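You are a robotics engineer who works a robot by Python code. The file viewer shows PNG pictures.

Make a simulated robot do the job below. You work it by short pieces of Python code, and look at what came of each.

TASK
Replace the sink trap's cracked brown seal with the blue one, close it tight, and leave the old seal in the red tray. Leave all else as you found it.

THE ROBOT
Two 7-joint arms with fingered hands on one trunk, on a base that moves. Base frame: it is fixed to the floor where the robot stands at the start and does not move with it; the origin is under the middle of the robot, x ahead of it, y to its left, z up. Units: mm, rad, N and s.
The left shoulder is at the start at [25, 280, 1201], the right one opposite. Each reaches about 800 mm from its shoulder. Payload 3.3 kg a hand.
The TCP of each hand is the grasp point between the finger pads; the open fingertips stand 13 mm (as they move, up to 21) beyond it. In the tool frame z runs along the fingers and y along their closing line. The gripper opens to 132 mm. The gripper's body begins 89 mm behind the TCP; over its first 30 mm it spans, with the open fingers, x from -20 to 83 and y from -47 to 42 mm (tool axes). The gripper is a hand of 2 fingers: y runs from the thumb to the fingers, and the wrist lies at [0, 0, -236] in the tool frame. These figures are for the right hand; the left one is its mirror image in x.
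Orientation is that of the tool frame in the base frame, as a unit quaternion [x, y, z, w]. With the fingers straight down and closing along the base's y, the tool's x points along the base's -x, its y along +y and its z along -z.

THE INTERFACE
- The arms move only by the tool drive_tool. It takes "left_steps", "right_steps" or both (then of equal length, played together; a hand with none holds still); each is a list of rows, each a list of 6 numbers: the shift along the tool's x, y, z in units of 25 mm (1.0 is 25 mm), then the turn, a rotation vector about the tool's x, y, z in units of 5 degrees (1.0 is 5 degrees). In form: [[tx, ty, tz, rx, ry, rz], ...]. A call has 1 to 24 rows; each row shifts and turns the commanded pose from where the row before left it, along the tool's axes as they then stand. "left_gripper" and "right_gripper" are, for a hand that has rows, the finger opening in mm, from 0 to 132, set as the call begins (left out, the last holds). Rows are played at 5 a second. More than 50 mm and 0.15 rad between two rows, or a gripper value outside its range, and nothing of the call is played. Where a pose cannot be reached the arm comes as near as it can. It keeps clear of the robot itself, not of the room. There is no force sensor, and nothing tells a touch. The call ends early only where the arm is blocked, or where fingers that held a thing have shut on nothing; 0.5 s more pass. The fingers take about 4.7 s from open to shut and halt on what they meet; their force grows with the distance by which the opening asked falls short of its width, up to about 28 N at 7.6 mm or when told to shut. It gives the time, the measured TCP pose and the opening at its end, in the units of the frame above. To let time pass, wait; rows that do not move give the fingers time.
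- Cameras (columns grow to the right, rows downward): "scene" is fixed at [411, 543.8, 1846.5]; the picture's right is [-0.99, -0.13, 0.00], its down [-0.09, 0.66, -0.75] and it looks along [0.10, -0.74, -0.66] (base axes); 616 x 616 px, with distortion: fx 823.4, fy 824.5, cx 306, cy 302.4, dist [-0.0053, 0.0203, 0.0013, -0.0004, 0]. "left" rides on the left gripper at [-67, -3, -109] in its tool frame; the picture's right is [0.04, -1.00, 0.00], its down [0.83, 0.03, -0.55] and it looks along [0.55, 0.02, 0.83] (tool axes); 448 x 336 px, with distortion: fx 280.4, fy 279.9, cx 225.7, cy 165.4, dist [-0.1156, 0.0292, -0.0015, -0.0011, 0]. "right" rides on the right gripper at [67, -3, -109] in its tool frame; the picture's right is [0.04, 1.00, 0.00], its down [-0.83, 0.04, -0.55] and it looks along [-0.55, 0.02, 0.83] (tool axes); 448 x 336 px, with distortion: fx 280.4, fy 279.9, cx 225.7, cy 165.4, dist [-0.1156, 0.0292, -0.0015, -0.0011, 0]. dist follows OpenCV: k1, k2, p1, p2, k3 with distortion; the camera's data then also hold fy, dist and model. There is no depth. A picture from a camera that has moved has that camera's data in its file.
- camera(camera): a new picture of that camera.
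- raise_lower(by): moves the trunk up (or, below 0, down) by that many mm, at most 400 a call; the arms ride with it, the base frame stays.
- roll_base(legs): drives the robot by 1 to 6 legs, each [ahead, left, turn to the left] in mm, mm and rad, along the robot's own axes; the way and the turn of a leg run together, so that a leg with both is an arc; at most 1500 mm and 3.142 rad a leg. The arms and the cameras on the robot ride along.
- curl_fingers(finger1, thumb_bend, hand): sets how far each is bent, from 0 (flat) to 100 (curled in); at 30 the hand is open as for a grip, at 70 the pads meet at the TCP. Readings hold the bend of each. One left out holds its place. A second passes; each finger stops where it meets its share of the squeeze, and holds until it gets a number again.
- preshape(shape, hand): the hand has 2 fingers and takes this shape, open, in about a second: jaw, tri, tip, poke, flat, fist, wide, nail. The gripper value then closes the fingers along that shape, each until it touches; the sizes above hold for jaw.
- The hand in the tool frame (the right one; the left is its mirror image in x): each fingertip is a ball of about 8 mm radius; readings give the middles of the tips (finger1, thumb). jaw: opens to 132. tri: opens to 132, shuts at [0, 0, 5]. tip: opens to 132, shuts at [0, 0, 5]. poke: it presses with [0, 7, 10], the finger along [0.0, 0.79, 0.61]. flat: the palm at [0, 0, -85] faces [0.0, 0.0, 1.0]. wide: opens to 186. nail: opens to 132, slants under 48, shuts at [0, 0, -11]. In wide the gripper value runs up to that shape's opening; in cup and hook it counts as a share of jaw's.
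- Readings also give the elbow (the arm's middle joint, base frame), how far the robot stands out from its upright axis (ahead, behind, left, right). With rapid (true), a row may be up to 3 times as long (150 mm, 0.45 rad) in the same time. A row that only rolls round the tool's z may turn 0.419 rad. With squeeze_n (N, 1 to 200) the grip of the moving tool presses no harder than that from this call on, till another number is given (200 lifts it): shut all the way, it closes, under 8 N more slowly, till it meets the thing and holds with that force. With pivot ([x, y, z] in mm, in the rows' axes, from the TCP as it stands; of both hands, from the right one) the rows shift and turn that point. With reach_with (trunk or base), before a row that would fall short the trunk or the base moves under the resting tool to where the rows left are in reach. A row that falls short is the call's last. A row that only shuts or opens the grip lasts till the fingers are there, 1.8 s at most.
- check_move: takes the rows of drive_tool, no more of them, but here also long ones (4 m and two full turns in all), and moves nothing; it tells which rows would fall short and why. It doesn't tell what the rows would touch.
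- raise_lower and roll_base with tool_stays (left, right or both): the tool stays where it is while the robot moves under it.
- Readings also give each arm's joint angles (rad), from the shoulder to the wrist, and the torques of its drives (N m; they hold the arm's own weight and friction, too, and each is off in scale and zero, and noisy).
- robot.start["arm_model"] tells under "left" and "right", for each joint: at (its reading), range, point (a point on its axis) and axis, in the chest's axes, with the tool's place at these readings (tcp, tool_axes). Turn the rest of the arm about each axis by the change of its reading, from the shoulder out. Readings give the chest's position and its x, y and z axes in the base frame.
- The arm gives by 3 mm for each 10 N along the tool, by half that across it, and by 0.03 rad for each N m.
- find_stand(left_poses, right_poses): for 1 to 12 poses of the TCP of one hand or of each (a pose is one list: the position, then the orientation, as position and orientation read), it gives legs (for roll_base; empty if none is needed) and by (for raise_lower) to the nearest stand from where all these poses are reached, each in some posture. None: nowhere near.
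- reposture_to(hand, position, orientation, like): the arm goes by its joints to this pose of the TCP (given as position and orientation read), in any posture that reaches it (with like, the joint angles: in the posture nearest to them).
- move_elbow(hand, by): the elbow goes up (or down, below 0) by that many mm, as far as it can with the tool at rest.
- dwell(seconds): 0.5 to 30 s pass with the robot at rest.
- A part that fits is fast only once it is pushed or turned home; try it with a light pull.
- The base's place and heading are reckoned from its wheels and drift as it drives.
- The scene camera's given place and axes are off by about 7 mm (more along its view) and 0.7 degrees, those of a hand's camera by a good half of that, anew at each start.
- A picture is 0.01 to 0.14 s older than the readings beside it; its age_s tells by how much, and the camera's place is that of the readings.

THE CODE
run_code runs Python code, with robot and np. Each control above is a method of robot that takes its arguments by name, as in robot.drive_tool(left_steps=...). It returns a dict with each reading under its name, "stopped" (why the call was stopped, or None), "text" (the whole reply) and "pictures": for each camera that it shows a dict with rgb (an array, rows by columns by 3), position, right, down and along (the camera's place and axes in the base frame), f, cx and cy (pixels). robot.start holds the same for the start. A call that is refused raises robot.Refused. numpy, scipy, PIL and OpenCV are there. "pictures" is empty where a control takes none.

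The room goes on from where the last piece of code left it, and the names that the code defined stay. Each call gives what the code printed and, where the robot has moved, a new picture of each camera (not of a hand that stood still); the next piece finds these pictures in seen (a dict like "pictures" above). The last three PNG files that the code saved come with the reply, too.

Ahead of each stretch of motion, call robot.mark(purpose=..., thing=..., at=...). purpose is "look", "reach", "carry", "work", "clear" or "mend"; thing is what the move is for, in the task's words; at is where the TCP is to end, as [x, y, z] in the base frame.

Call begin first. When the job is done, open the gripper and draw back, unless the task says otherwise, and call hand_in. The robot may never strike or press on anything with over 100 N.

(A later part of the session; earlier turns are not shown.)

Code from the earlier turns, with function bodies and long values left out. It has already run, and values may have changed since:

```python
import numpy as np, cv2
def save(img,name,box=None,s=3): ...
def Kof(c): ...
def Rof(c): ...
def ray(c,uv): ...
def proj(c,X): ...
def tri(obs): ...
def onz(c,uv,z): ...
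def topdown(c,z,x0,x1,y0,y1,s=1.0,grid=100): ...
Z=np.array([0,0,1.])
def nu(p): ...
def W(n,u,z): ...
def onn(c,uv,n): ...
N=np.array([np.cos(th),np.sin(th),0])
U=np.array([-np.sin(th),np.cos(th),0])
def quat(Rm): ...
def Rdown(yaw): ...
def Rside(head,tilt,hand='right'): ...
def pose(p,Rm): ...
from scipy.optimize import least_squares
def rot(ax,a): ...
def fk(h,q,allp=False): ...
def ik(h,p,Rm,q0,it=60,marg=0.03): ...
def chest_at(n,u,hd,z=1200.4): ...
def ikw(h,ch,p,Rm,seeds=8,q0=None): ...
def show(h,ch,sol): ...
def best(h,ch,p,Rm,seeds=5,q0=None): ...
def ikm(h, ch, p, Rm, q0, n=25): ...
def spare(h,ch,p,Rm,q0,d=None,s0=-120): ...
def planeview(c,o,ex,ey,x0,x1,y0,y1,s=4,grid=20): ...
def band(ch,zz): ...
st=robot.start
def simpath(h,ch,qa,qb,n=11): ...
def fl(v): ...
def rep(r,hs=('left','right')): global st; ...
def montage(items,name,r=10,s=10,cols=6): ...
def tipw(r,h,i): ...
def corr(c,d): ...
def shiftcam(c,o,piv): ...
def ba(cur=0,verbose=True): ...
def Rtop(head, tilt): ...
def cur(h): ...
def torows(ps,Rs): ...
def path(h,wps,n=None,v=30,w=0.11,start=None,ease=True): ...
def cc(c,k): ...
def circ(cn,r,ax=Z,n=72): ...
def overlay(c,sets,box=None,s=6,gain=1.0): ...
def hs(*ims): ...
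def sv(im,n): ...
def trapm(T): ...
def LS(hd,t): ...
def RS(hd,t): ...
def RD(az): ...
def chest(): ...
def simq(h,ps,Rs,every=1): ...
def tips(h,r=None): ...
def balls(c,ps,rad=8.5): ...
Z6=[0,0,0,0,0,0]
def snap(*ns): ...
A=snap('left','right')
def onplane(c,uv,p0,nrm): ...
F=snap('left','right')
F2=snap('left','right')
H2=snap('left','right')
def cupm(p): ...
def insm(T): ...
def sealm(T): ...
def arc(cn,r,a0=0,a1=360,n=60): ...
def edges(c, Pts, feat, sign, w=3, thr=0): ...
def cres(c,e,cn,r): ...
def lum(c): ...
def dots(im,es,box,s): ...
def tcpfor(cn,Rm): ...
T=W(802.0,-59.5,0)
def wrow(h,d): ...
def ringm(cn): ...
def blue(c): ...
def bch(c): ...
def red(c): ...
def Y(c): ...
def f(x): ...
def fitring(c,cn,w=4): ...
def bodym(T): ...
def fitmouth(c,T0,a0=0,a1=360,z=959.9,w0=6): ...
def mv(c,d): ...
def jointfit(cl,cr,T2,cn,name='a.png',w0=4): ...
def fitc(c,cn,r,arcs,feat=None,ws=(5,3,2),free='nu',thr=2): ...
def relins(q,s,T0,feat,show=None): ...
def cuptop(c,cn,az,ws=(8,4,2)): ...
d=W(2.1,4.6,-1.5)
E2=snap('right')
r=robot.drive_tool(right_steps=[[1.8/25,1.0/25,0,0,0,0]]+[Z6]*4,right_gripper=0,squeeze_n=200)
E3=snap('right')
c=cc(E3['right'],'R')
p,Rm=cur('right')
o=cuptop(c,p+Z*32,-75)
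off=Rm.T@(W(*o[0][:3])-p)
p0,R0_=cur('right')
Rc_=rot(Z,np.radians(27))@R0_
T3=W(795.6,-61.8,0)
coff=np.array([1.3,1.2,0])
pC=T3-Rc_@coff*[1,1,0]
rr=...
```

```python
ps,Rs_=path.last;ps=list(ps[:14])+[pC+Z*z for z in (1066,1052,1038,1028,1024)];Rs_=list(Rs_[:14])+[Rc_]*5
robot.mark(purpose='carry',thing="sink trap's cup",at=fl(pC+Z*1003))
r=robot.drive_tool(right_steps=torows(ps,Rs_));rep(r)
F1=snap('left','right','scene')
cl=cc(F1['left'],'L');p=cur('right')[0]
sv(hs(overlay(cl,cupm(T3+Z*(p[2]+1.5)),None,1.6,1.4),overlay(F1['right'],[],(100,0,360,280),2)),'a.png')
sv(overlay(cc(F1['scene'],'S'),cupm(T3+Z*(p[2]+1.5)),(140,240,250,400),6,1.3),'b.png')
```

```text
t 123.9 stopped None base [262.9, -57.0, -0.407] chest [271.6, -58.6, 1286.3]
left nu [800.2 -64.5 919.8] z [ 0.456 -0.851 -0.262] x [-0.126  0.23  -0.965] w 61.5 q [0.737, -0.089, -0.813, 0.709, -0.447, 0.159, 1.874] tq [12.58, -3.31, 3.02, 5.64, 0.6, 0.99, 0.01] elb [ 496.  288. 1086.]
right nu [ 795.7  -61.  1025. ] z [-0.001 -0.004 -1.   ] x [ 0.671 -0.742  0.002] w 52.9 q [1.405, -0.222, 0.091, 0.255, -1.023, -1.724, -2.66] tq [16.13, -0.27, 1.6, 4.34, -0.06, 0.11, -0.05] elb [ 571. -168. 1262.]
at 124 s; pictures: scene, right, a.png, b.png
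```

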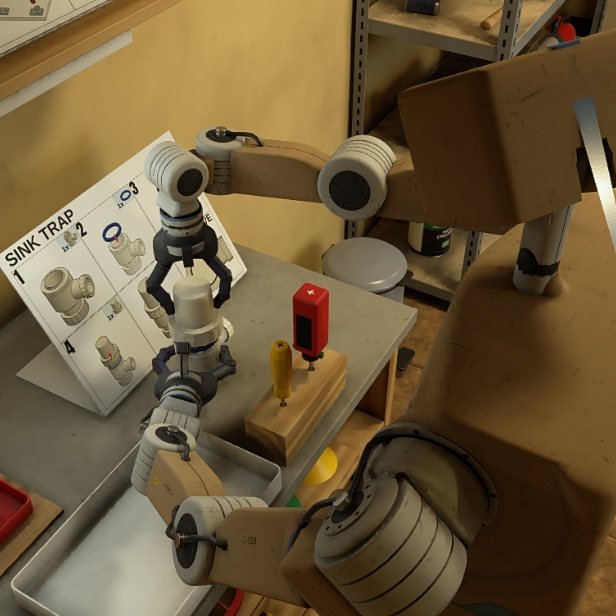

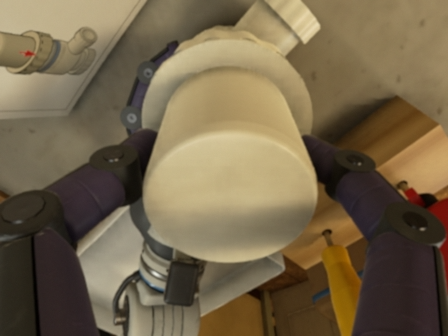

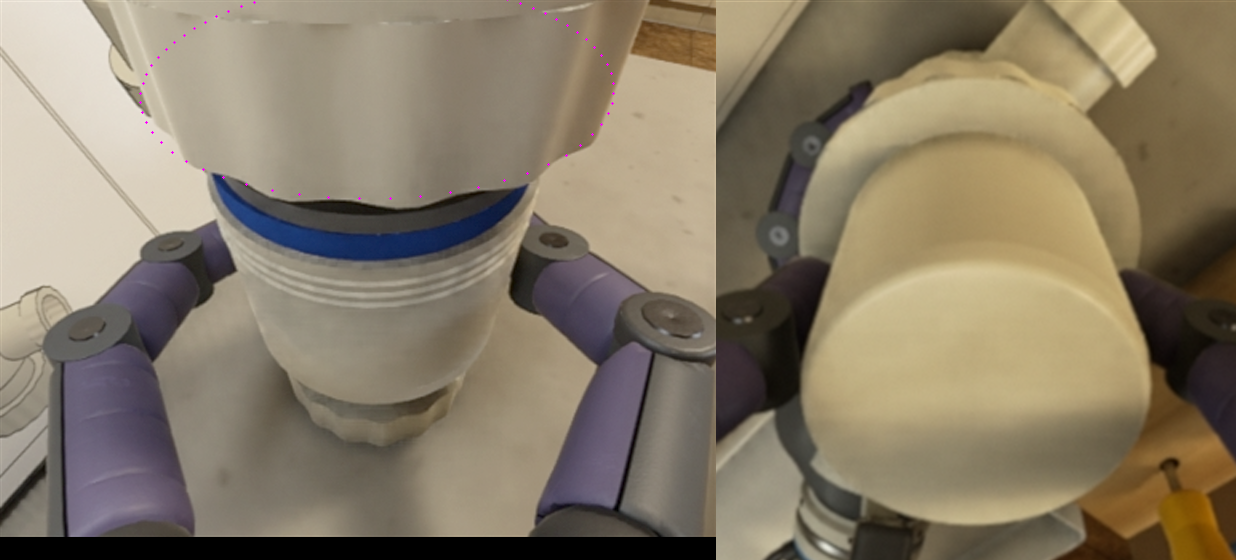

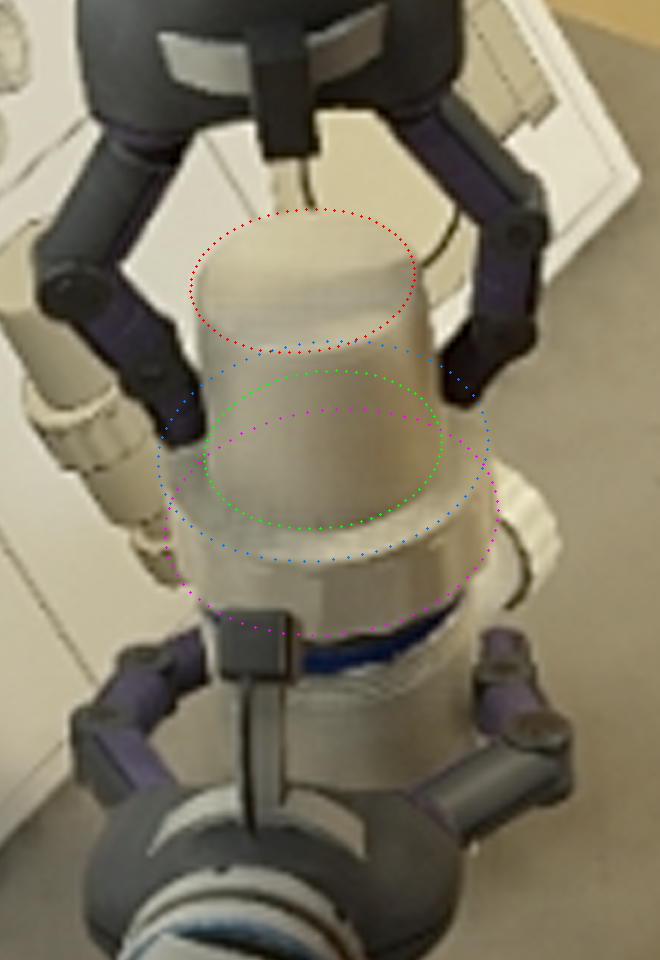

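```python
def scal(x,a0=0,a1=360,n=721):
    t=np.radians(np.linspace(a0,a1,n));r=x[3]+x[4]*np.cos(12*(t-np.radians(x[5])));return W(*x[:3])+r[:,None]*(np.cos(t)[:,None]*N+np.sin(t)[:,None]*U)
def sres(c,e,x):
    uv=proj(c,scal(x,30,210,541));tg=np.gradient(uv,axis=0);tg/=np.linalg.norm(tg,axis=1)[:,None];nr=np.c_[-tg[:,1],tg[:,0]]
    k=((e[:,None]-uv[None])**2).sum(-1).argmin(1);return ((e-uv[k])*nr[k]).sum(1)
def fitscal(c,x0,arcs,free,ws=(6,4,2.5)):
    x=np.array(x0,float)
    for it,w in enumerate(ws):
        xx=x.copy()
        if it==0: xx[4]=0
        e=np.vstack([edges(c,scal(xx,a0,a1,int(a1-a0)),lum(c),sg,w,2) for a0,a1,sg in arcs]);bst=None
        for ph in (np.arange(0,30,7.5) if it==0 else [x[5]]):
            x1=x.copy();x1[5]=ph
            def f(y): z=x1.copy();z[free]+=y-100;return sres(c,e,z)
            s=least_squares(f,np.full(len(free),100.),loss='soft_l1',f_scale=0.3,diff_step=3e-4);x1[free]+=s.x-100
            if bst is None or s.cost<bst[0]: bst=(s.cost,x1,np.median(np.abs(s.fun)))
        x=bst[1]
    return x,bst[2],e
ims=[]
for nm,q,dz in [('A',A,0),('F',F,3),('F2',F2,6.1),('H2',H2,14)]:
    c=cc(q['left'],'L');b=fitc(c,T+Z*902,35.7,[(85,150,-1)]);t=fitc(c,T+Z*(970+dz),42.4,[(75,160,-1)],ws=(8,4,2),free='nuz')
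    o=fitscal(c,[t[0][0],t[0][1],t[0][2]-25,43,0.7,0],[(85,150,-1)],[2,3,4,5]);print(nm,'body',b[0][:2],'collar top',t[:2],'rel',(t[0]-b[0])[:2],'scal',o[:2])
b=fitc(cl,T3+Z*902,35.7,[(85,150,-1)])
o=fitscal(cl,[795.6,-61.8,976,43.2,0.7,0],[(72,160,-1)],[0,1,2,4,5]);print('now',b[0][:2],o[:2],'rel',o[0][:2]-b[0][:2])
sv(dots(overlay(cl,[scal(o[0],0,360,240)],(60,0,410,180),3.8,1.3),[np.zeros((0,2)),o[2]],(60,0),3.8),'a.png')
```

```text
A body [801.236 -58.659] collar top (array([801.8  , -59.429, 971.052,  42.4  ]), 0.1) rel [ 0.564 -0.769] scal (array([801.8  , -59.429, 947.068,  44.646,   0.392,   0.969]), np.float64(1.1578637113373302))
F body [800.311 -58.445] collar top (array([800.97 , -59.274, 973.381,  42.4  ]), 0.09) rel [ 0.658 -0.829] scal (array([800.97 , -59.274, 941.396,  39.397,   0.664,   8.318]), np.float64(0.3935918374188569))
F2 body [801.068 -58.275] collar top (array([801.601, -58.974, 976.976,  42.4  ]), 0.12) rel [ 0.533 -0.699] scal (array([801.601, -58.974, 944.359,  38.958,  -0.673,   5.695]), np.float64(0.5828323855922934))
H2 body [801.303 -58.829] collar top (array([801.03 , -61.4  , 983.215,  42.4  ]), 0.09) rel [-0.272 -2.57 ] scal (array([801.03 , -61.4  , 951.799,  39.326,   0.573,   2.747]), np.float64(0.6835102376630213))
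now [795.341 -59.74 ] (array([799.408, -70.005, 966.701,  43.2  ,   0.816,   4.867]), np.float64(0.5300409217115504)) rel [  4.067 -10.266]
at 124 s; pictures: a.png
```

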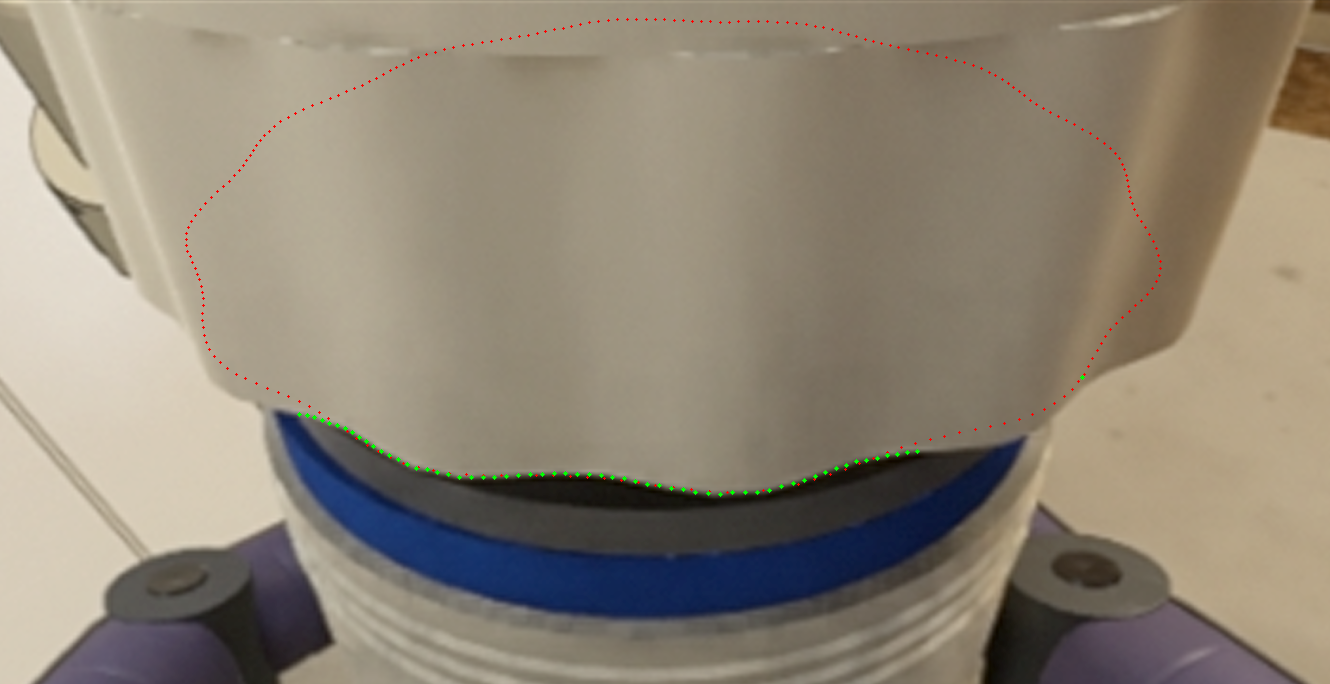

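```python
r=robot.drive_tool(right_steps=[wrow('right',-Z*d) for d in (4,5,3)]);rep(r,['right'])
def cuprel(q,zc,name='a.png'):
    c=cc(q['left'],'L');b=fitc(c,T3+Z*902,35.7,[(85,150,-1)]);t=fitc(c,W(b[0][0]+.6,b[0][1]-.75,zc),42.4,[(62,172,-1)],ws=(12,6,3,2),free='nuz')
    print('body',b[0][:2],'collar top',t[:2],'offset from centred',(t[0]-b[0])[:2]-[0.6,-0.77])
    sv(hs(dots(overlay(c,[],None,1.6,1.2),[t[2],b[2]],(0,0),1.6),overlay(q['right'],[],(100,0,360,280),2)),name);return t[0],b[0]
F3=snap('left','right');t,b=cuprel(F3,989)
```

```text
t 125.0 stopped None base [262.9, -57.0, -0.407] chest [271.6, -58.6, 1286.3]
right nu [ 795.   -60.2 1011. ] z [-0.002 -0.002 -1.   ] x [ 0.672 -0.741 -0.   ] w 52.9 q [1.375, -0.222, 0.059, 0.271, -0.997, -1.698, -2.683] tq [15.78, -1.06, 1.09, 4.81, 0.05, 0.24, -0.05] elb [ 570. -165. 1258.]
body [795.34 -59.73] collar top (array([794.639, -61.032, 988.714,  42.4  ]), 0.2) offset from centred [-1.301 -0.532]
at 125 s; pictures: scene, right, a.png
```

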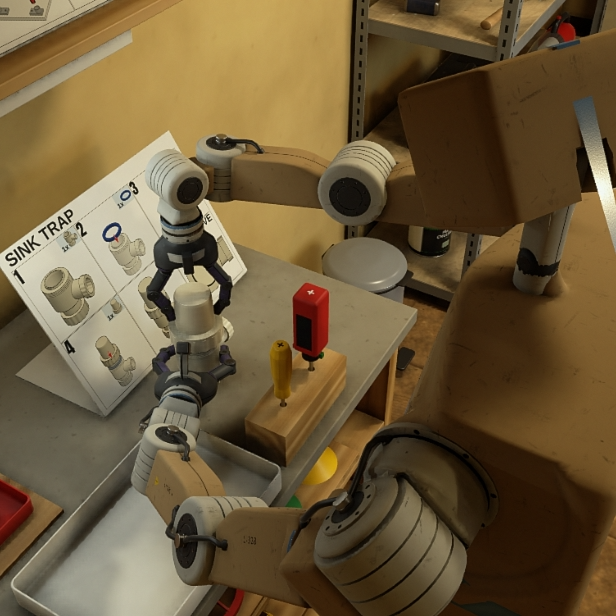

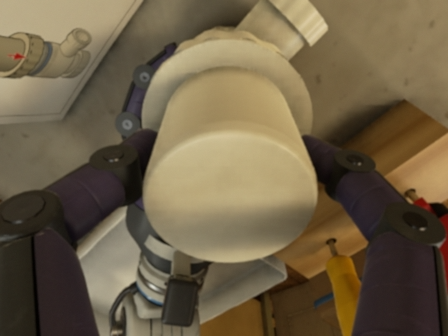

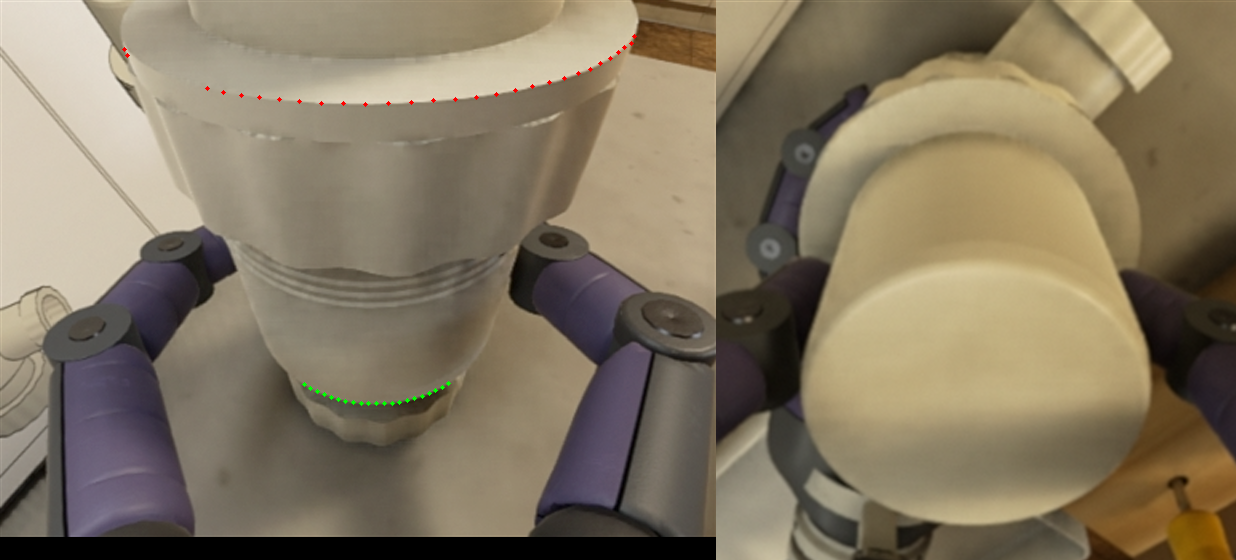

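```python
r=robot.drive_tool(right_steps=[wrow('right',W(1.2,0.5,-1.5))]+[wrow('right',-Z*d) for d in (3,3,2,1.2)]);rep(r)
F4=snap('left','right');t,b=cuprel(F4,979.5)
```

```text
t 126.1 stopped None base [262.9, -57.0, -0.407] chest [271.3, -58.2, 1286.4]
left nu [800.1 -64.5 920. ] z [ 0.457 -0.85  -0.261] x [-0.124  0.229 -0.965] w 61.5 q [0.737, -0.089, -0.813, 0.705, -0.447, 0.161, 1.874] tq [12.81, -3.55, 2.7, 4.86, 0.43, 1.07, 0.03] elb [ 493.  285. 1086.]
right nu [ 797.   -61.  1003.1] z [-0.001 -0.004 -1.   ] x [ 0.672 -0.741  0.002] w 52.9 q [1.358, -0.222, 0.031, 0.278, -0.949, -1.672, -2.724] tq [14.85, 0.18, 0.76, 3.63, 0.04, 0.04, -0.02] elb [ 569. -169. 1250.]
body [795.509 -59.891] collar top (array([796.127, -60.839, 980.643,  42.4  ]), 0.16) offset from centred [ 0.018 -0.179]
at 126 s; pictures: scene, right, a.png
```

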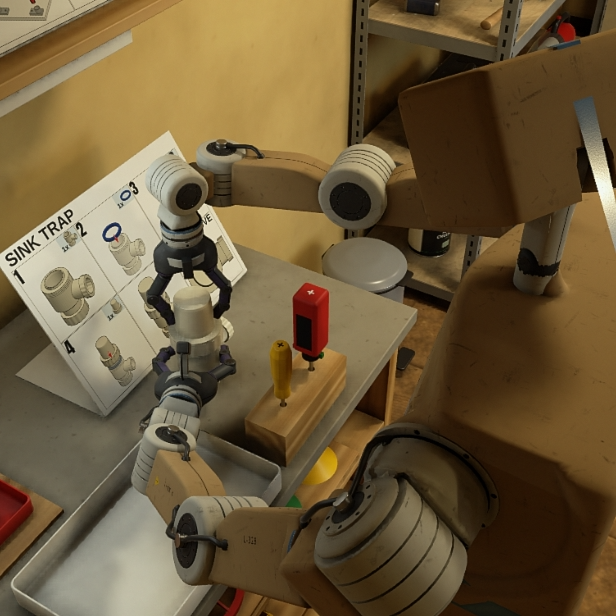

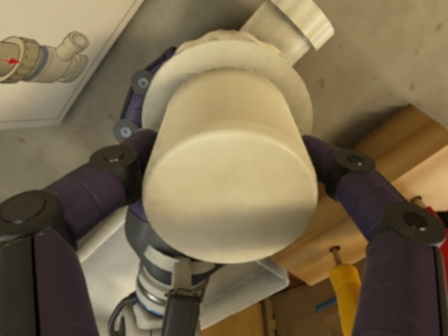

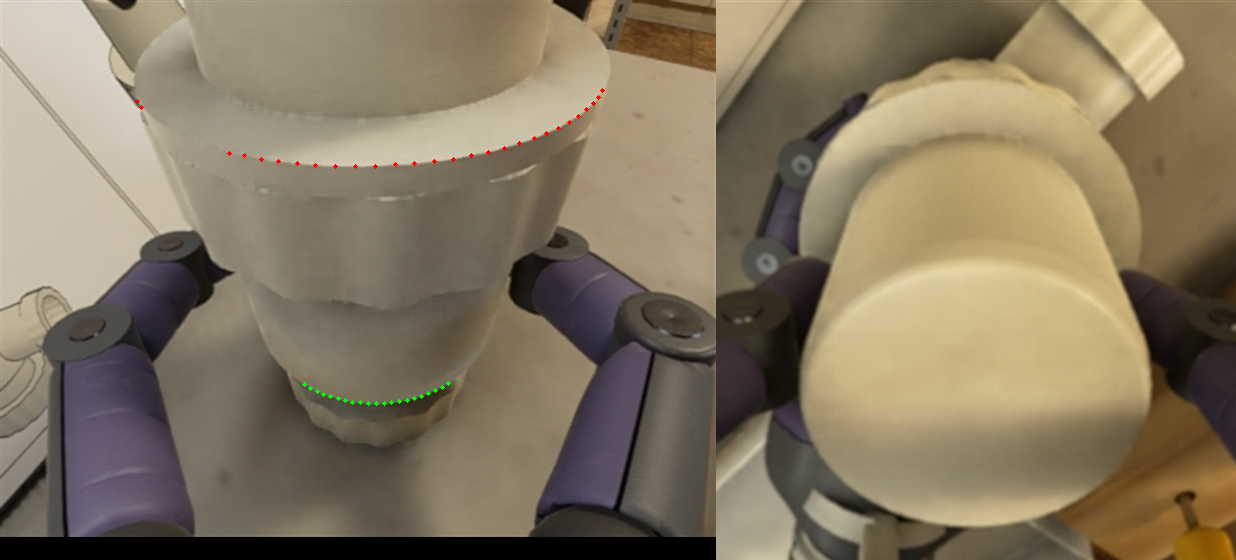

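```python
robot.mark(purpose='work',thing="sink trap's cup",at=fl(T3+Z*994))
rows=[[0,0,0.17*a/72,0,0,a] for a in [1,2,3,3.5,3.5,3.5,3.5,2.7,1.3]]
r=robot.drive_tool(right_steps=rows,pivot=[1.0,1.2,0.0]);rep(r)
F5=snap('left','right');t,b=cuprel(F5,979.5)
```

```text
t 128.4 stopped None base [262.9, -57.0, -0.407] chest [271.1, -58.3, 1285.8]
left nu [800.3 -64.6 919.9] z [ 0.455 -0.851 -0.263] x [-0.125  0.231 -0.965] w 60.9 q [0.74, -0.089, -0.813, 0.703, -0.449, 0.161, 1.876] tq [12.28, -3.62, 2.81, 5.73, 0.05, 1.15, 0.02] elb [ 493.  285. 1086.]
right nu [ 797.1  -61.5 1002.8] z [-0.004 -0.001 -1.   ] x [-0.977 -0.214  0.004] w 52.9 q [1.33, -0.225, 0.052, 0.33, -0.925, -1.709, -0.665] tq [13.71, 0.38, 0.76, 4.33, 0.03, 0.09, 0.02] elb [ 566. -165. 1242.]
body [796.006 -59.818] collar top (array([796.776, -60.48 , 978.74 ,  42.4  ]), 0.1) offset from centred [0.17  0.108]
at 128 s; pictures: scene, right, a.png
```

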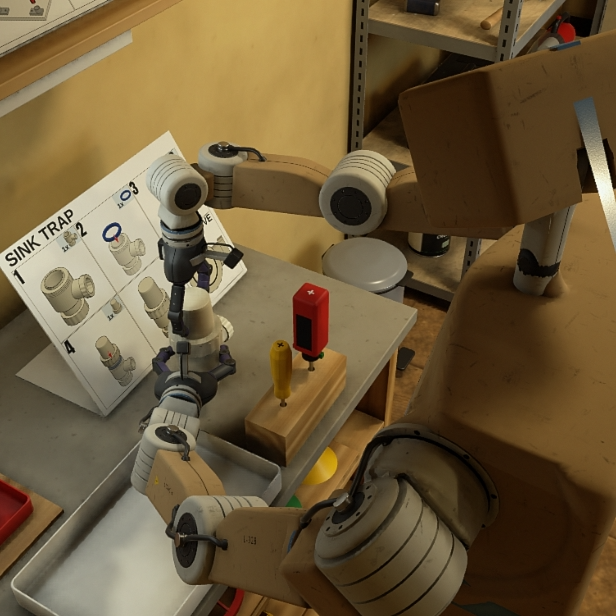

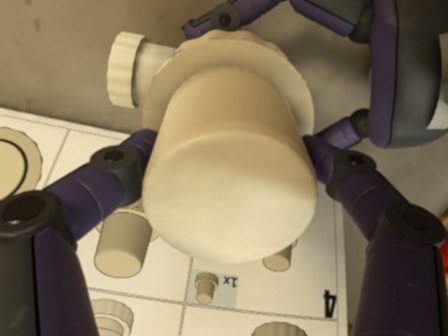

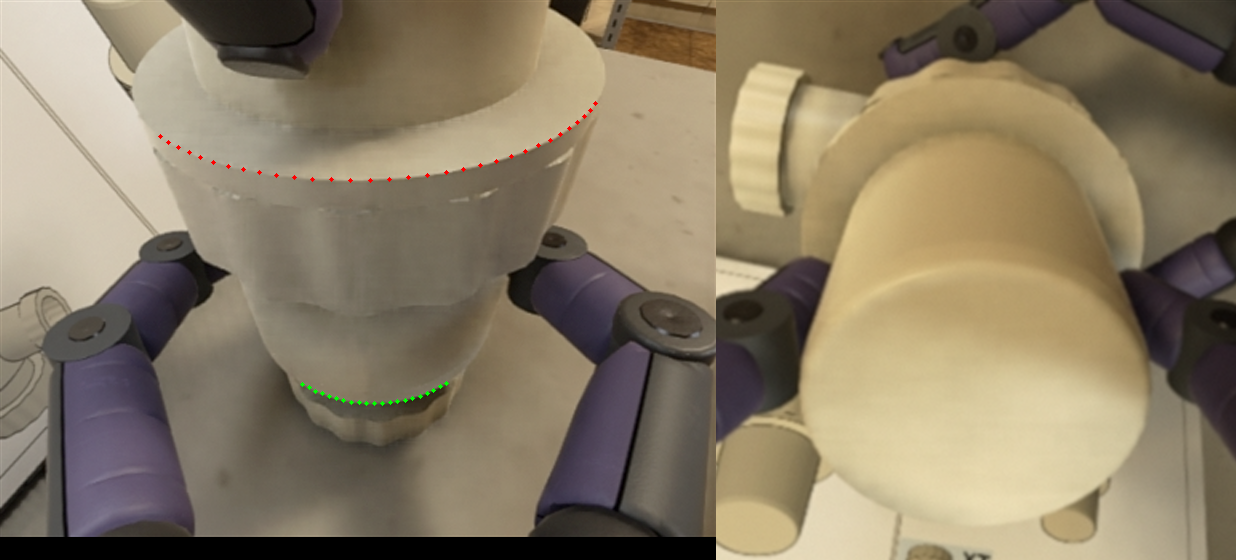

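```python
rows=[[0,0,0.12*a/72,0,0,a] for a in [1.5,3]+[3.9]*11+[2.5,1.1]]
print(sum(a[5] for a in rows)*5,robot.check_move(right_steps=rows)['text'])
r=robot.drive_tool(right_steps=rows,pivot=[1.0,1.2,0.0]);rep(r)
F6=snap('left','right');t,b=cuprel(F6,976.5)
robot.mark(purpose='reach',thing="sink trap's cup",at=fl(T3+Z*1000))
back=[Z6,Z6,[1.0/25,1.2/25,-0.1,0,0,0]]+[[0,0,0,0,0,-a] for a in [1.5,3.5]+[4.45]*15+[3.2,1.3]]
print(sum(a[5] for a in back)*5,robot.check_move(right_steps=back)['text'])
r=robot.drive_tool(right_steps=back,right_gripper=69);rep(r)
F7=snap('left','right');t,b=cuprel(F7,976.5,'b.png')
def intool(q,zc):
    c=cc(q['right'],'R');p,Rm=cur('right');a=np.degrees(np.arctan2(*nu(Rm[:,0])[1::-1]))
    o=fitc(c,p+Z*32,28,[(a+95,a+265,-1)],ws=(8,4,2),free='nuz',thr=2);return Rm.T@(W(*o[0][:3])-p),o[1]
print(intool(F7,0))
```

```text
255.0 every row is in reach
right fingertips at the last pose, as now bent (base frame): [[674.0, -372.0, 992.0], [742.0, -367.0, 993.0]]
t 131.7 stopped None base [262.9, -57.0, -0.407] chest [268.9, -57.0, 1285.3]
left nu [799.9 -64.6 919.6] z [ 0.455 -0.851 -0.263] x [-0.125  0.231 -0.965] w 60.9 q [0.737, -0.089, -0.812, 0.712, -0.45, 0.155, 1.876] tq [13.77, -2.45, 3.62, 4.59, 1.28, 0.91, 0.03] elb [ 495.  287. 1081.]
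right nu [ 796.   -60.4 1000.2] z [-0.001 -0.002 -1.   ] x [ 0.466 -0.885  0.001] w 53.0 q [1.089, -0.286, -0.251, 0.798, 0.267, -1.906, 2.77] tq [12.19, -0.59, 1.05, 2.74, -0.02, 0.11, -0.01] elb [ 541. -140. 1181.]
body [795.127 -59.812] collar top (array([795.467, -60.872, 976.354,  42.4  ]), 0.09) offset from centred [-0.261 -0.289]
-381.25 every row is in reach
right fingertips at the last pose, as now bent (base frame): [[677.0, -383.0, 995.0], [739.0, -354.0, 996.0]]
t 137.2 stopped None base [262.9, -57.0, -0.407] chest [270.6, -59.3, 1284.5]
left nu [800.4 -64.5 919.6] z [ 0.457 -0.85  -0.261] x [-0.124  0.229 -0.965] w 60.8 q [0.735, -0.087, -0.81, 0.714, -0.45, 0.154, 1.874] tq [12.59, -3.35, 2.71, 5.14, 0.62, 1.02, -0.02] elb [ 493.  288. 1086.]
right nu [796.4 -61.8 999.3] z [-0.002 -0.01  -1.   ] x [ 0.75  -0.662  0.005] w 68.8 q [1.389, -0.215, -0.014, 0.209, -0.948, -1.614, -2.831] tq [15.08, -0.83, 1.22, 4.56, -0.11, 0.19, 0.0] elb [ 572. -167. 1260.]
body [795.595 -59.419] collar top (array([796.189, -60.208, 976.452,  42.4  ]), 0.08) offset from centred [-0.005 -0.019]
(array([ -1.117,  -0.679, -33.528]), 0.1)
at 137 s; pictures: scene, right, a.png, b.png
```

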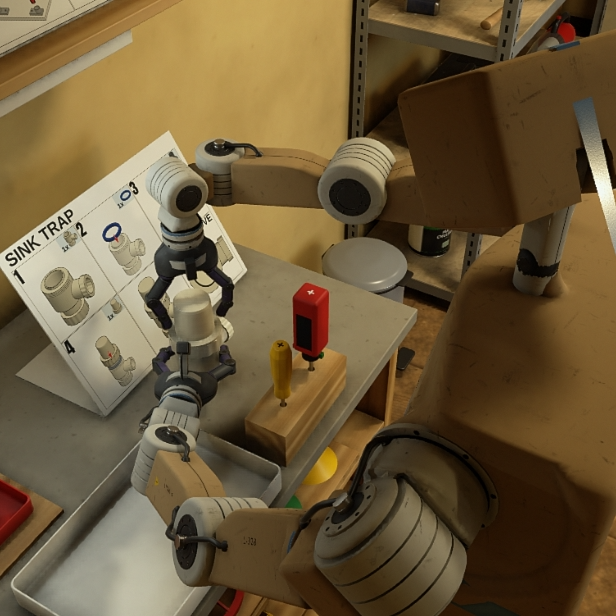

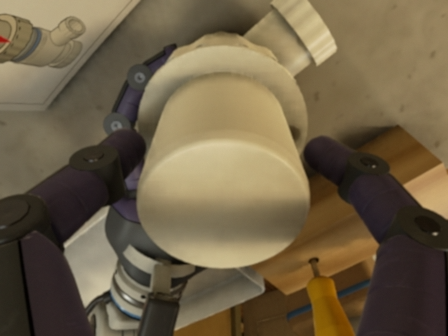

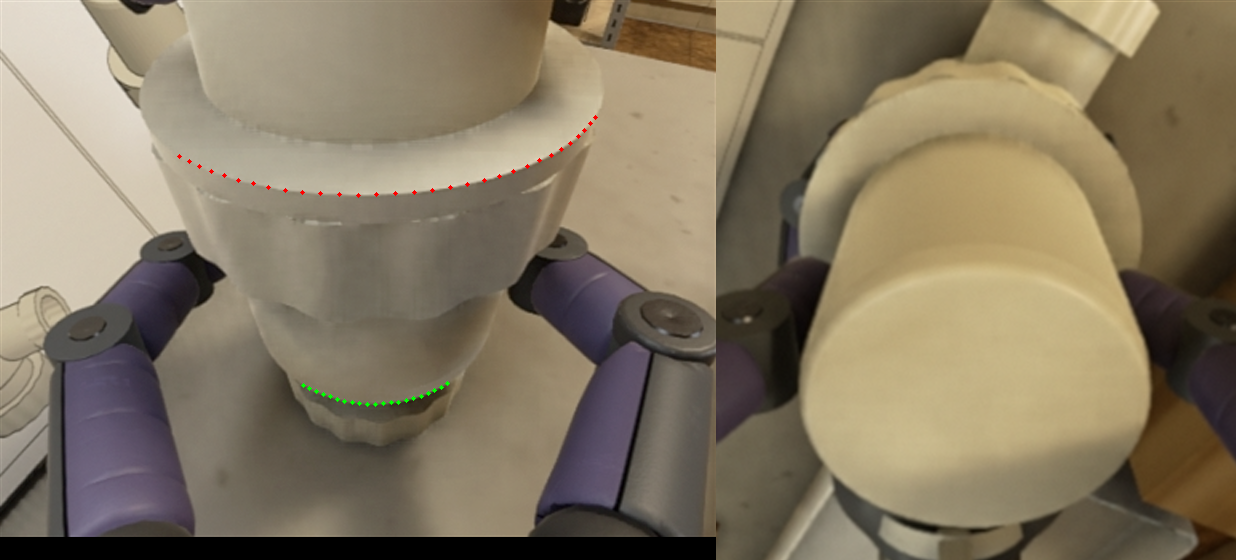

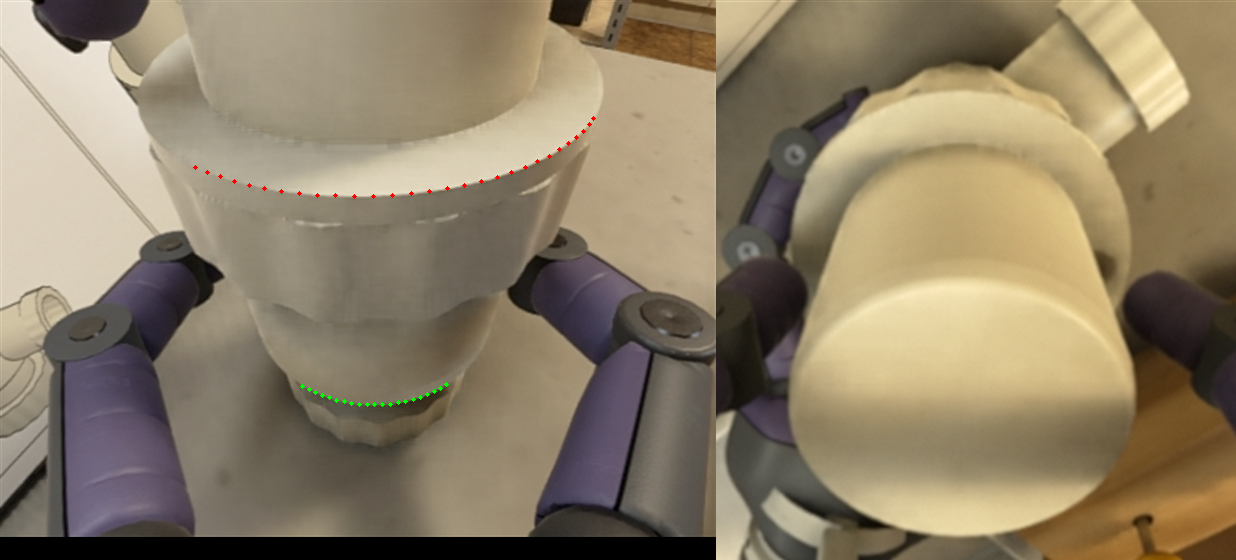

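```python
robot.mark(purpose='work',thing="sink trap's cup",at=fl(T3+Z*996))
rows=[[-0.8/25,-0.5/25,0,0,0,0]]+[Z6]*3+[[0,0,0.13*a/72,0,0,a] for a in [0.6,2.2,3.6]+[4.4]*15+[2.6,1.0]]
print(len(rows),sum(a[5] for a in rows)*5,robot.check_move(right_steps=rows)['text'])
r=robot.drive_tool(right_steps=rows,right_gripper=0);rep(r)
F8=snap('left','right');t,b=cuprel(F8,973.3)
robot.mark(purpose='reach',thing="sink trap's cup",at=fl(T3+Z*996))
back=[Z6]*3+[[0,0,0,0,0,-a] for a in [1.5,3.5]+[4.5]*15+[3.2,1.3]]
r=robot.drive_tool(right_steps=back,right_gripper=69);rep(r)
F9=snap('left','right');t,b=cuprel(F9,973.3,'b.png');print(intool(F9,0))
```

```text
24 380.0 every row is in reach
right fingertips at the last pose, as now bent (base frame): [[666.0, -371.0, 991.0], [752.0, -363.0, 992.0]]
t 143.3 stopped None base [262.9, -57.0, -0.407] chest [269.4, -56.6, 1286.4]
left nu [799.6 -64.6 919.9] z [ 0.459 -0.849 -0.263] x [-0.122  0.233 -0.965] w 60.8 q [0.733, -0.087, -0.81, 0.712, -0.449, 0.155, 1.869] tq [12.44, -1.27, 3.59, 4.32, 1.46, 0.43, 0.16] elb [ 492.  286. 1084.]
right nu [794.4 -61.1 995.6] z [ 0.  0. -1.] x [ 0.474 -0.881  0.   ] w 52.9 q [1.066, -0.279, -0.257, 0.826, 0.264, -1.911, 2.765] tq [14.61, -2.71, 1.02, 4.11, 0.09, -0.64, 0.04] elb [ 542. -144. 1173.]
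body [794.824 -59.975] collar top (array([794.389, -61.344, 972.999,  42.4  ]), 0.19) offset from centred [-1.035 -0.599]
t 148.7 stopped None base [262.9, -57.0, -0.407] chest [269.9, -58.2, 1284.9]
left nu [800.4 -64.4 919.6] z [ 0.454 -0.851 -0.264] x [-0.126  0.232 -0.965] w 61.1 q [0.735, -0.087, -0.808, 0.712, -0.452, 0.154, 1.873] tq [12.8, -3.75, 2.73, 4.62, 0.74, 0.96, -0.03] elb [ 491.  285. 1081.]
right nu [795.7 -61.3 997.1] z [-0.003 -0.008 -1.   ] x [ 0.806 -0.592  0.002] w 69.1 q [1.365, -0.218, 0.002, 0.248, -0.955, -1.641, -2.915] tq [15.83, -0.37, 1.66, 4.18, -0.07, 0.16, -0.05] elb [ 568. -166. 1254.]
body [795.636 -59.937] collar top (array([796.213, -60.52 , 973.584,  42.4  ]), 0.1) offset from centred [-0.023  0.187]
(array([ -0.758,  -2.   , -32.198]), 0.1)
at 149 s; pictures: scene, right, a.png, b.png
```

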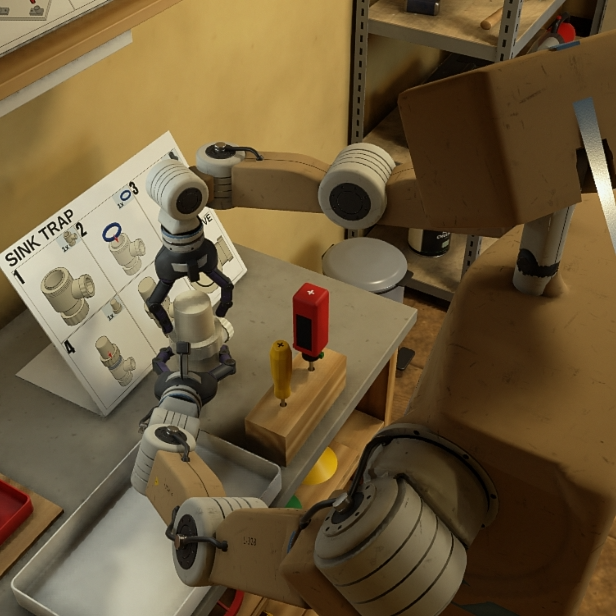

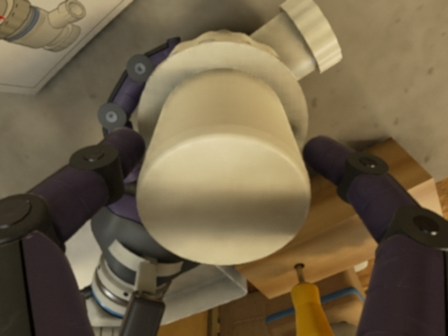

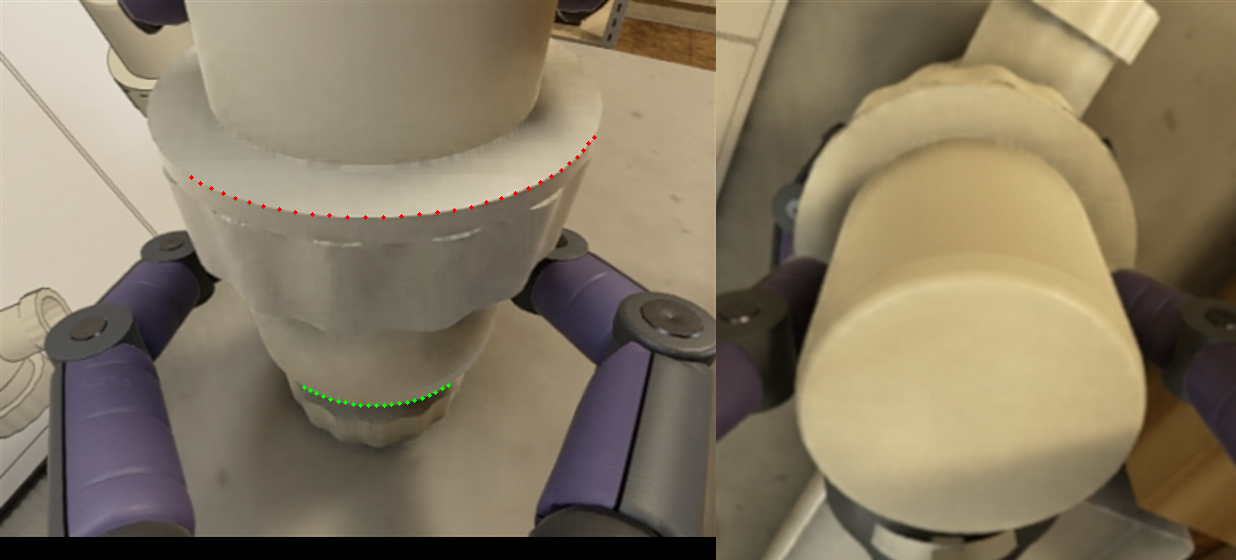

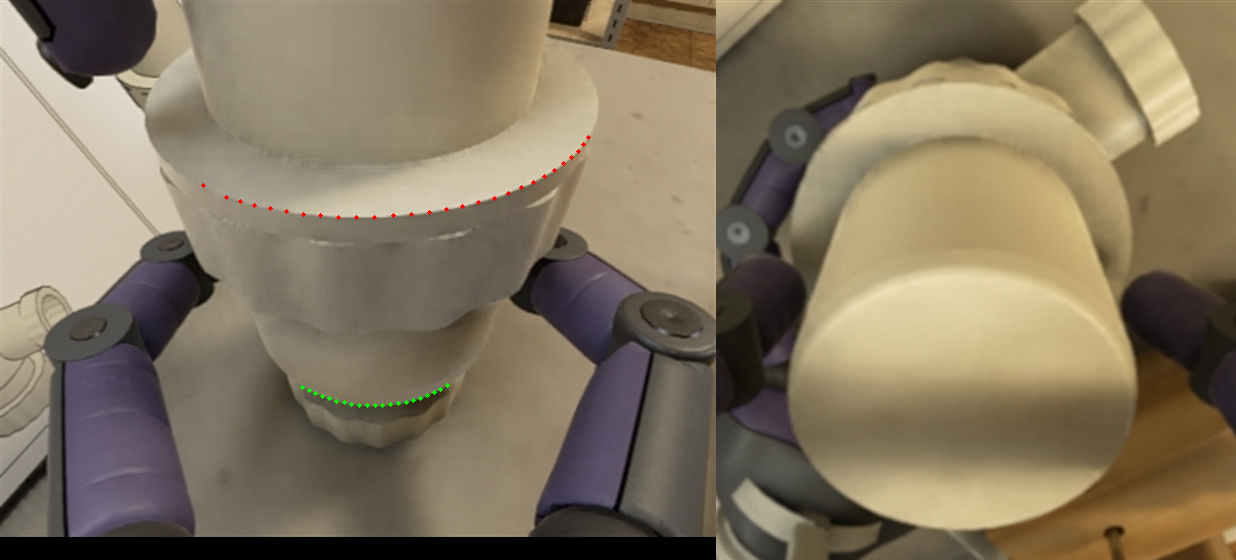

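```python
robot.mark(purpose='work',thing="sink trap's cup",at=fl(T3+Z*994))
rows=[[-0.3/25,-1.4/25,0,0,0,0]]+[Z6]*3+[[0,0,0.12*a/72,0,0,a] for a in [0.6,2.2,3.6]+[4.0]*10+[3,1.8,0.8]]
tot=sum(a[5] for a in rows)*5
r=robot.drive_tool(right_steps=rows,right_gripper=0);rep(r);print('turned',tot)
G0=snap('left','right');t,b=cuprel(G0,971.2)
while st['right_joint torques'][6]<0.25 and tot<365 and st['stopped'] is None:
    r=robot.drive_tool(right_steps=[[0,0,0.12*a/72,0,0,a] for a in (1.5,1.5)]);st=r;tot+=15
    print(tot,st['right_joint torques'],st['right_joint angles'][6],st['right_grip_width'],st['left_joint torques'],st['left_grip_width'])
G1=snap('left','right');t,b=cuprel(G1,970.8,'b.png');rep(st)
```

```text
t 153.0 stopped None base [262.9, -57.0, -0.407] chest [269.5, -58.0, 1284.8]
left nu [800.3 -63.7 920.1] z [ 0.456 -0.85  -0.263] x [-0.127  0.23  -0.965] w 61.1 q [0.738, -0.089, -0.806, 0.707, -0.454, 0.157, 1.873] tq [12.27, -3.8, 2.22, 4.82, -0.07, 1.11, -0.06] elb [ 492.  287. 1084.]
right nu [795.3 -58.6 993.1] z [ 0.001 -0.004 -1.   ] x [ 0.446  0.895 -0.003] w 52.9 q [1.272, -0.237, 0.063, 0.414, -0.897, -1.744, 1.559] tq [14.87, -0.05, 1.17, 4.95, 0.04, 0.37, 0.03] elb [ 563. -160. 1228.]
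turned 260.0
body [795.993 -59.854] collar top (array([796.814, -60.389, 971.687,  42.4  ]), 0.1) offset from centred [0.221 0.235]
275.0 [14.59, -0.52, 1.2, 4.75, 0.18, 0.22, 0.04] 1.81 52.9 [12.15, -4.04, 2.4, 4.71, 0.13, 1.04, -0.05] 61.1
290.0 [14.47, -0.9, 0.54, 4.45, 0.05, 0.38, -0.02] 2.014 52.9 [11.76, -3.09, 2.73, 5.57, 0.28, 1.06, -0.02] 61.1
305.0 [14.68, -0.11, 0.65, 4.2, 0.02, 0.21, -0.03] 2.278 52.9 [12.9, -3.87, 2.57, 4.91, 0.38, 1.13, -0.04] 61.1
320.0 [14.71, -0.01, 0.79, 4.08, 0.28, 0.16, 0.22] 2.466 52.9 [13.11, -3.06, 2.87, 4.63, 0.62, 1.03, 0.1] 61.1
335.0 [13.84, -0.31, 0.8, 4.09, 0.43, -0.1, 0.44] 2.63 52.9 [13.47, -2.65, 3.57, 4.72, 1.33, 0.84, 0.1] 61.0
body [795.548 -59.9  ] collar top (array([795.916, -60.359, 971.259,  42.4  ]), 0.1) offset from centred [-0.233  0.311]
t 156.9 stopped None base [262.9, -57.0, -0.407] chest [269.8, -58.5, 1285.8]
left nu [799.2 -63.9 919.5] z [ 0.449 -0.854 -0.262] x [-0.123  0.231 -0.965] w 61.0 q [0.742, -0.089, -0.81, 0.702, -0.461, 0.164, 1.871] tq [13.47, -2.65, 3.57, 4.72, 1.33, 0.84, 0.1] elb [ 493.  284. 1086.]
right nu [795.9 -59.5 993.5] z [-0.004 -0.004 -1.   ] x [ 0.983 -0.186 -0.003] w 52.9 q [1.155, -0.274, 0.065, 0.639, -0.667, -1.857, 2.63] tq [13.84, -0.31, 0.8, 4.09, 0.43, -0.1, 0.44] elb [ 554. -153. 1195.]
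at 157 s; pictures: scene, right, a.png, b.png
```

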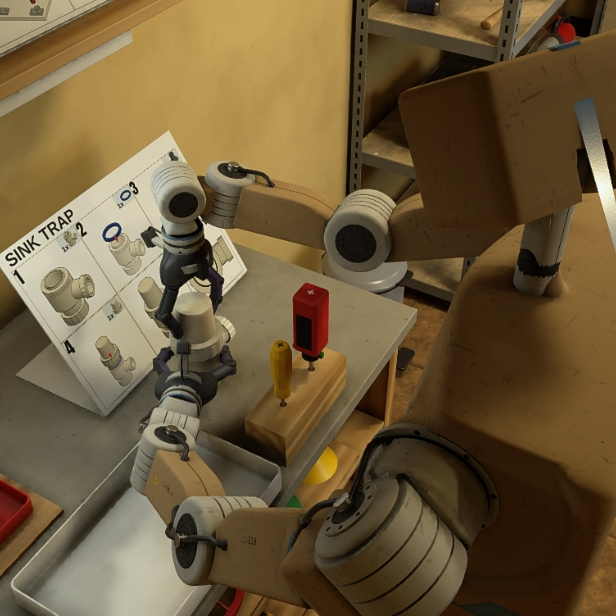

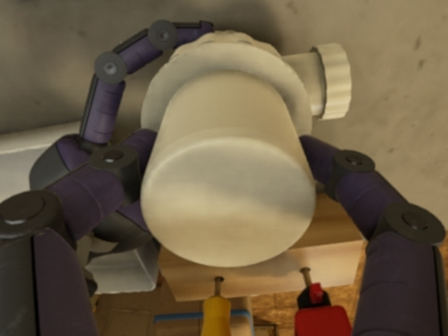

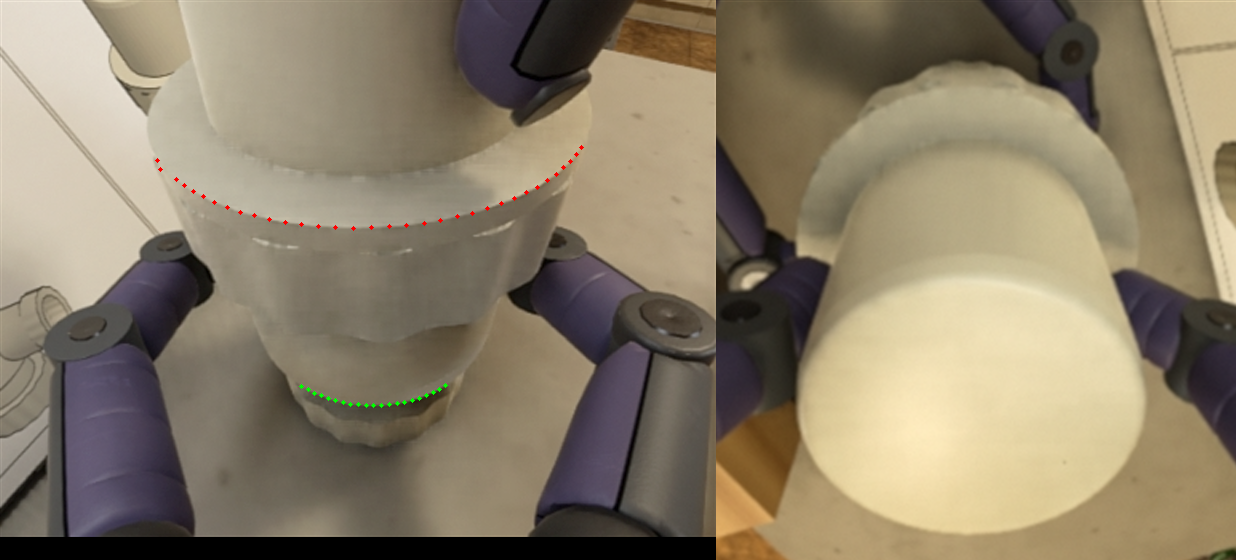

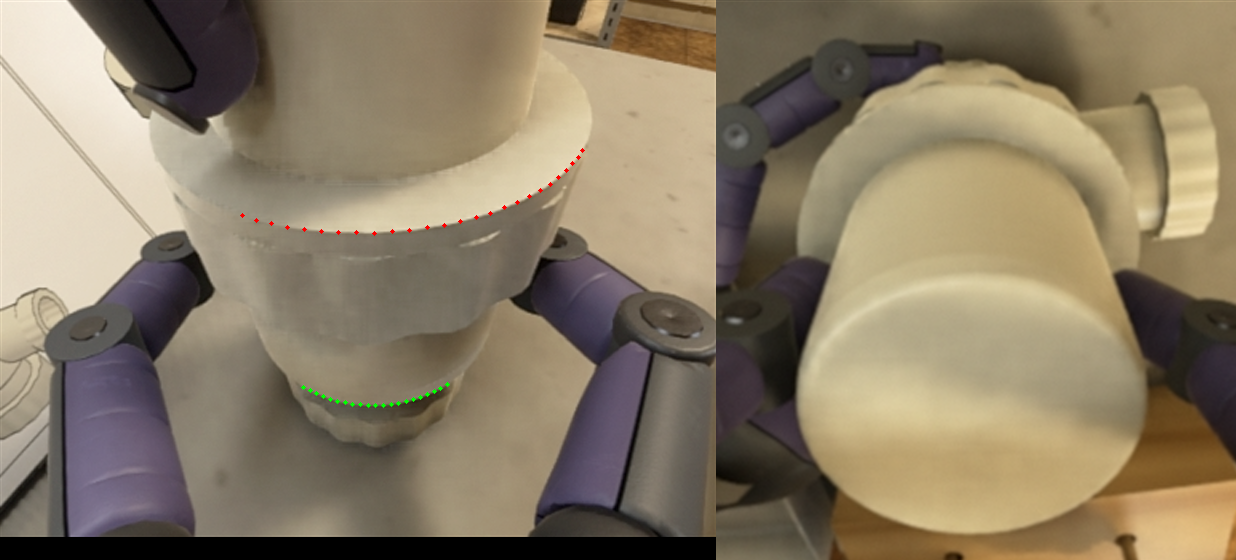

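```python
GS=[G1]
while st['right_joint torques'][6]<0.75 and tot<360 and st['stopped'] is None:
    r=robot.drive_tool(right_steps=[[0,0,0.12*a/72,0,0,a] for a in (1,1)]);st=r;tot+=10
    print(tot,st['right_joint torques'],st['right_joint angles'][6],st['right_grip_width'],st['left_joint torques'],st['left_grip_width'],'az',np.degrees(np.arctan2(*nu(cur('right')[1][:,0])[1::-1])))
    GS.append(snap('left','right'))
t,b=cuprel(GS[-1],970.8,'b.png');rep(st)
sv(np.vstack([hs(overlay(q['left'],[],(130,130,340,285),2,1.2),overlay(q['right'],[],(130,10,370,130),2.58,1.0)) for q in [A]+GS]),'a.png')
```

```text
345.0 [13.27, 0.79, 1.27, 4.18, 0.82, -0.52, 0.96] 2.761 52.9 [14.44, -1.91, 4.3, 4.55, 1.96, 1.08, 0.34] 60.8 az -19.92150332307649
body [795.093 -59.618] collar top (array([795.579, -60.267, 971.952,  42.4  ]), 0.08) offset from centred [-0.114  0.12 ]
t 157.7 stopped None base [262.9, -57.0, -0.407] chest [269.7, -57.0, 1286.3]
left nu [798.9 -64.2 920.3] z [ 0.429 -0.864 -0.263] x [-0.116  0.236 -0.965] w 60.8 q [0.763, -0.093, -0.822, 0.667, -0.478, 0.194, 1.869] tq [14.44, -1.91, 4.3, 4.55, 1.96, 1.08, 0.34] elb [ 499.  285. 1090.]
right nu [795.9 -59.  993.6] z [ 0.    -0.008 -1.   ] x [ 0.94  -0.341  0.003] w 52.9 q [1.14, -0.279, 0.049, 0.667, -0.634, -1.864, 2.761] tq [13.27, 0.79, 1.27, 4.18, 0.82, -0.52, 0.96] elb [ 551. -150. 1193.]
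at 158 s; pictures: scene, right, b.png, a.png
```

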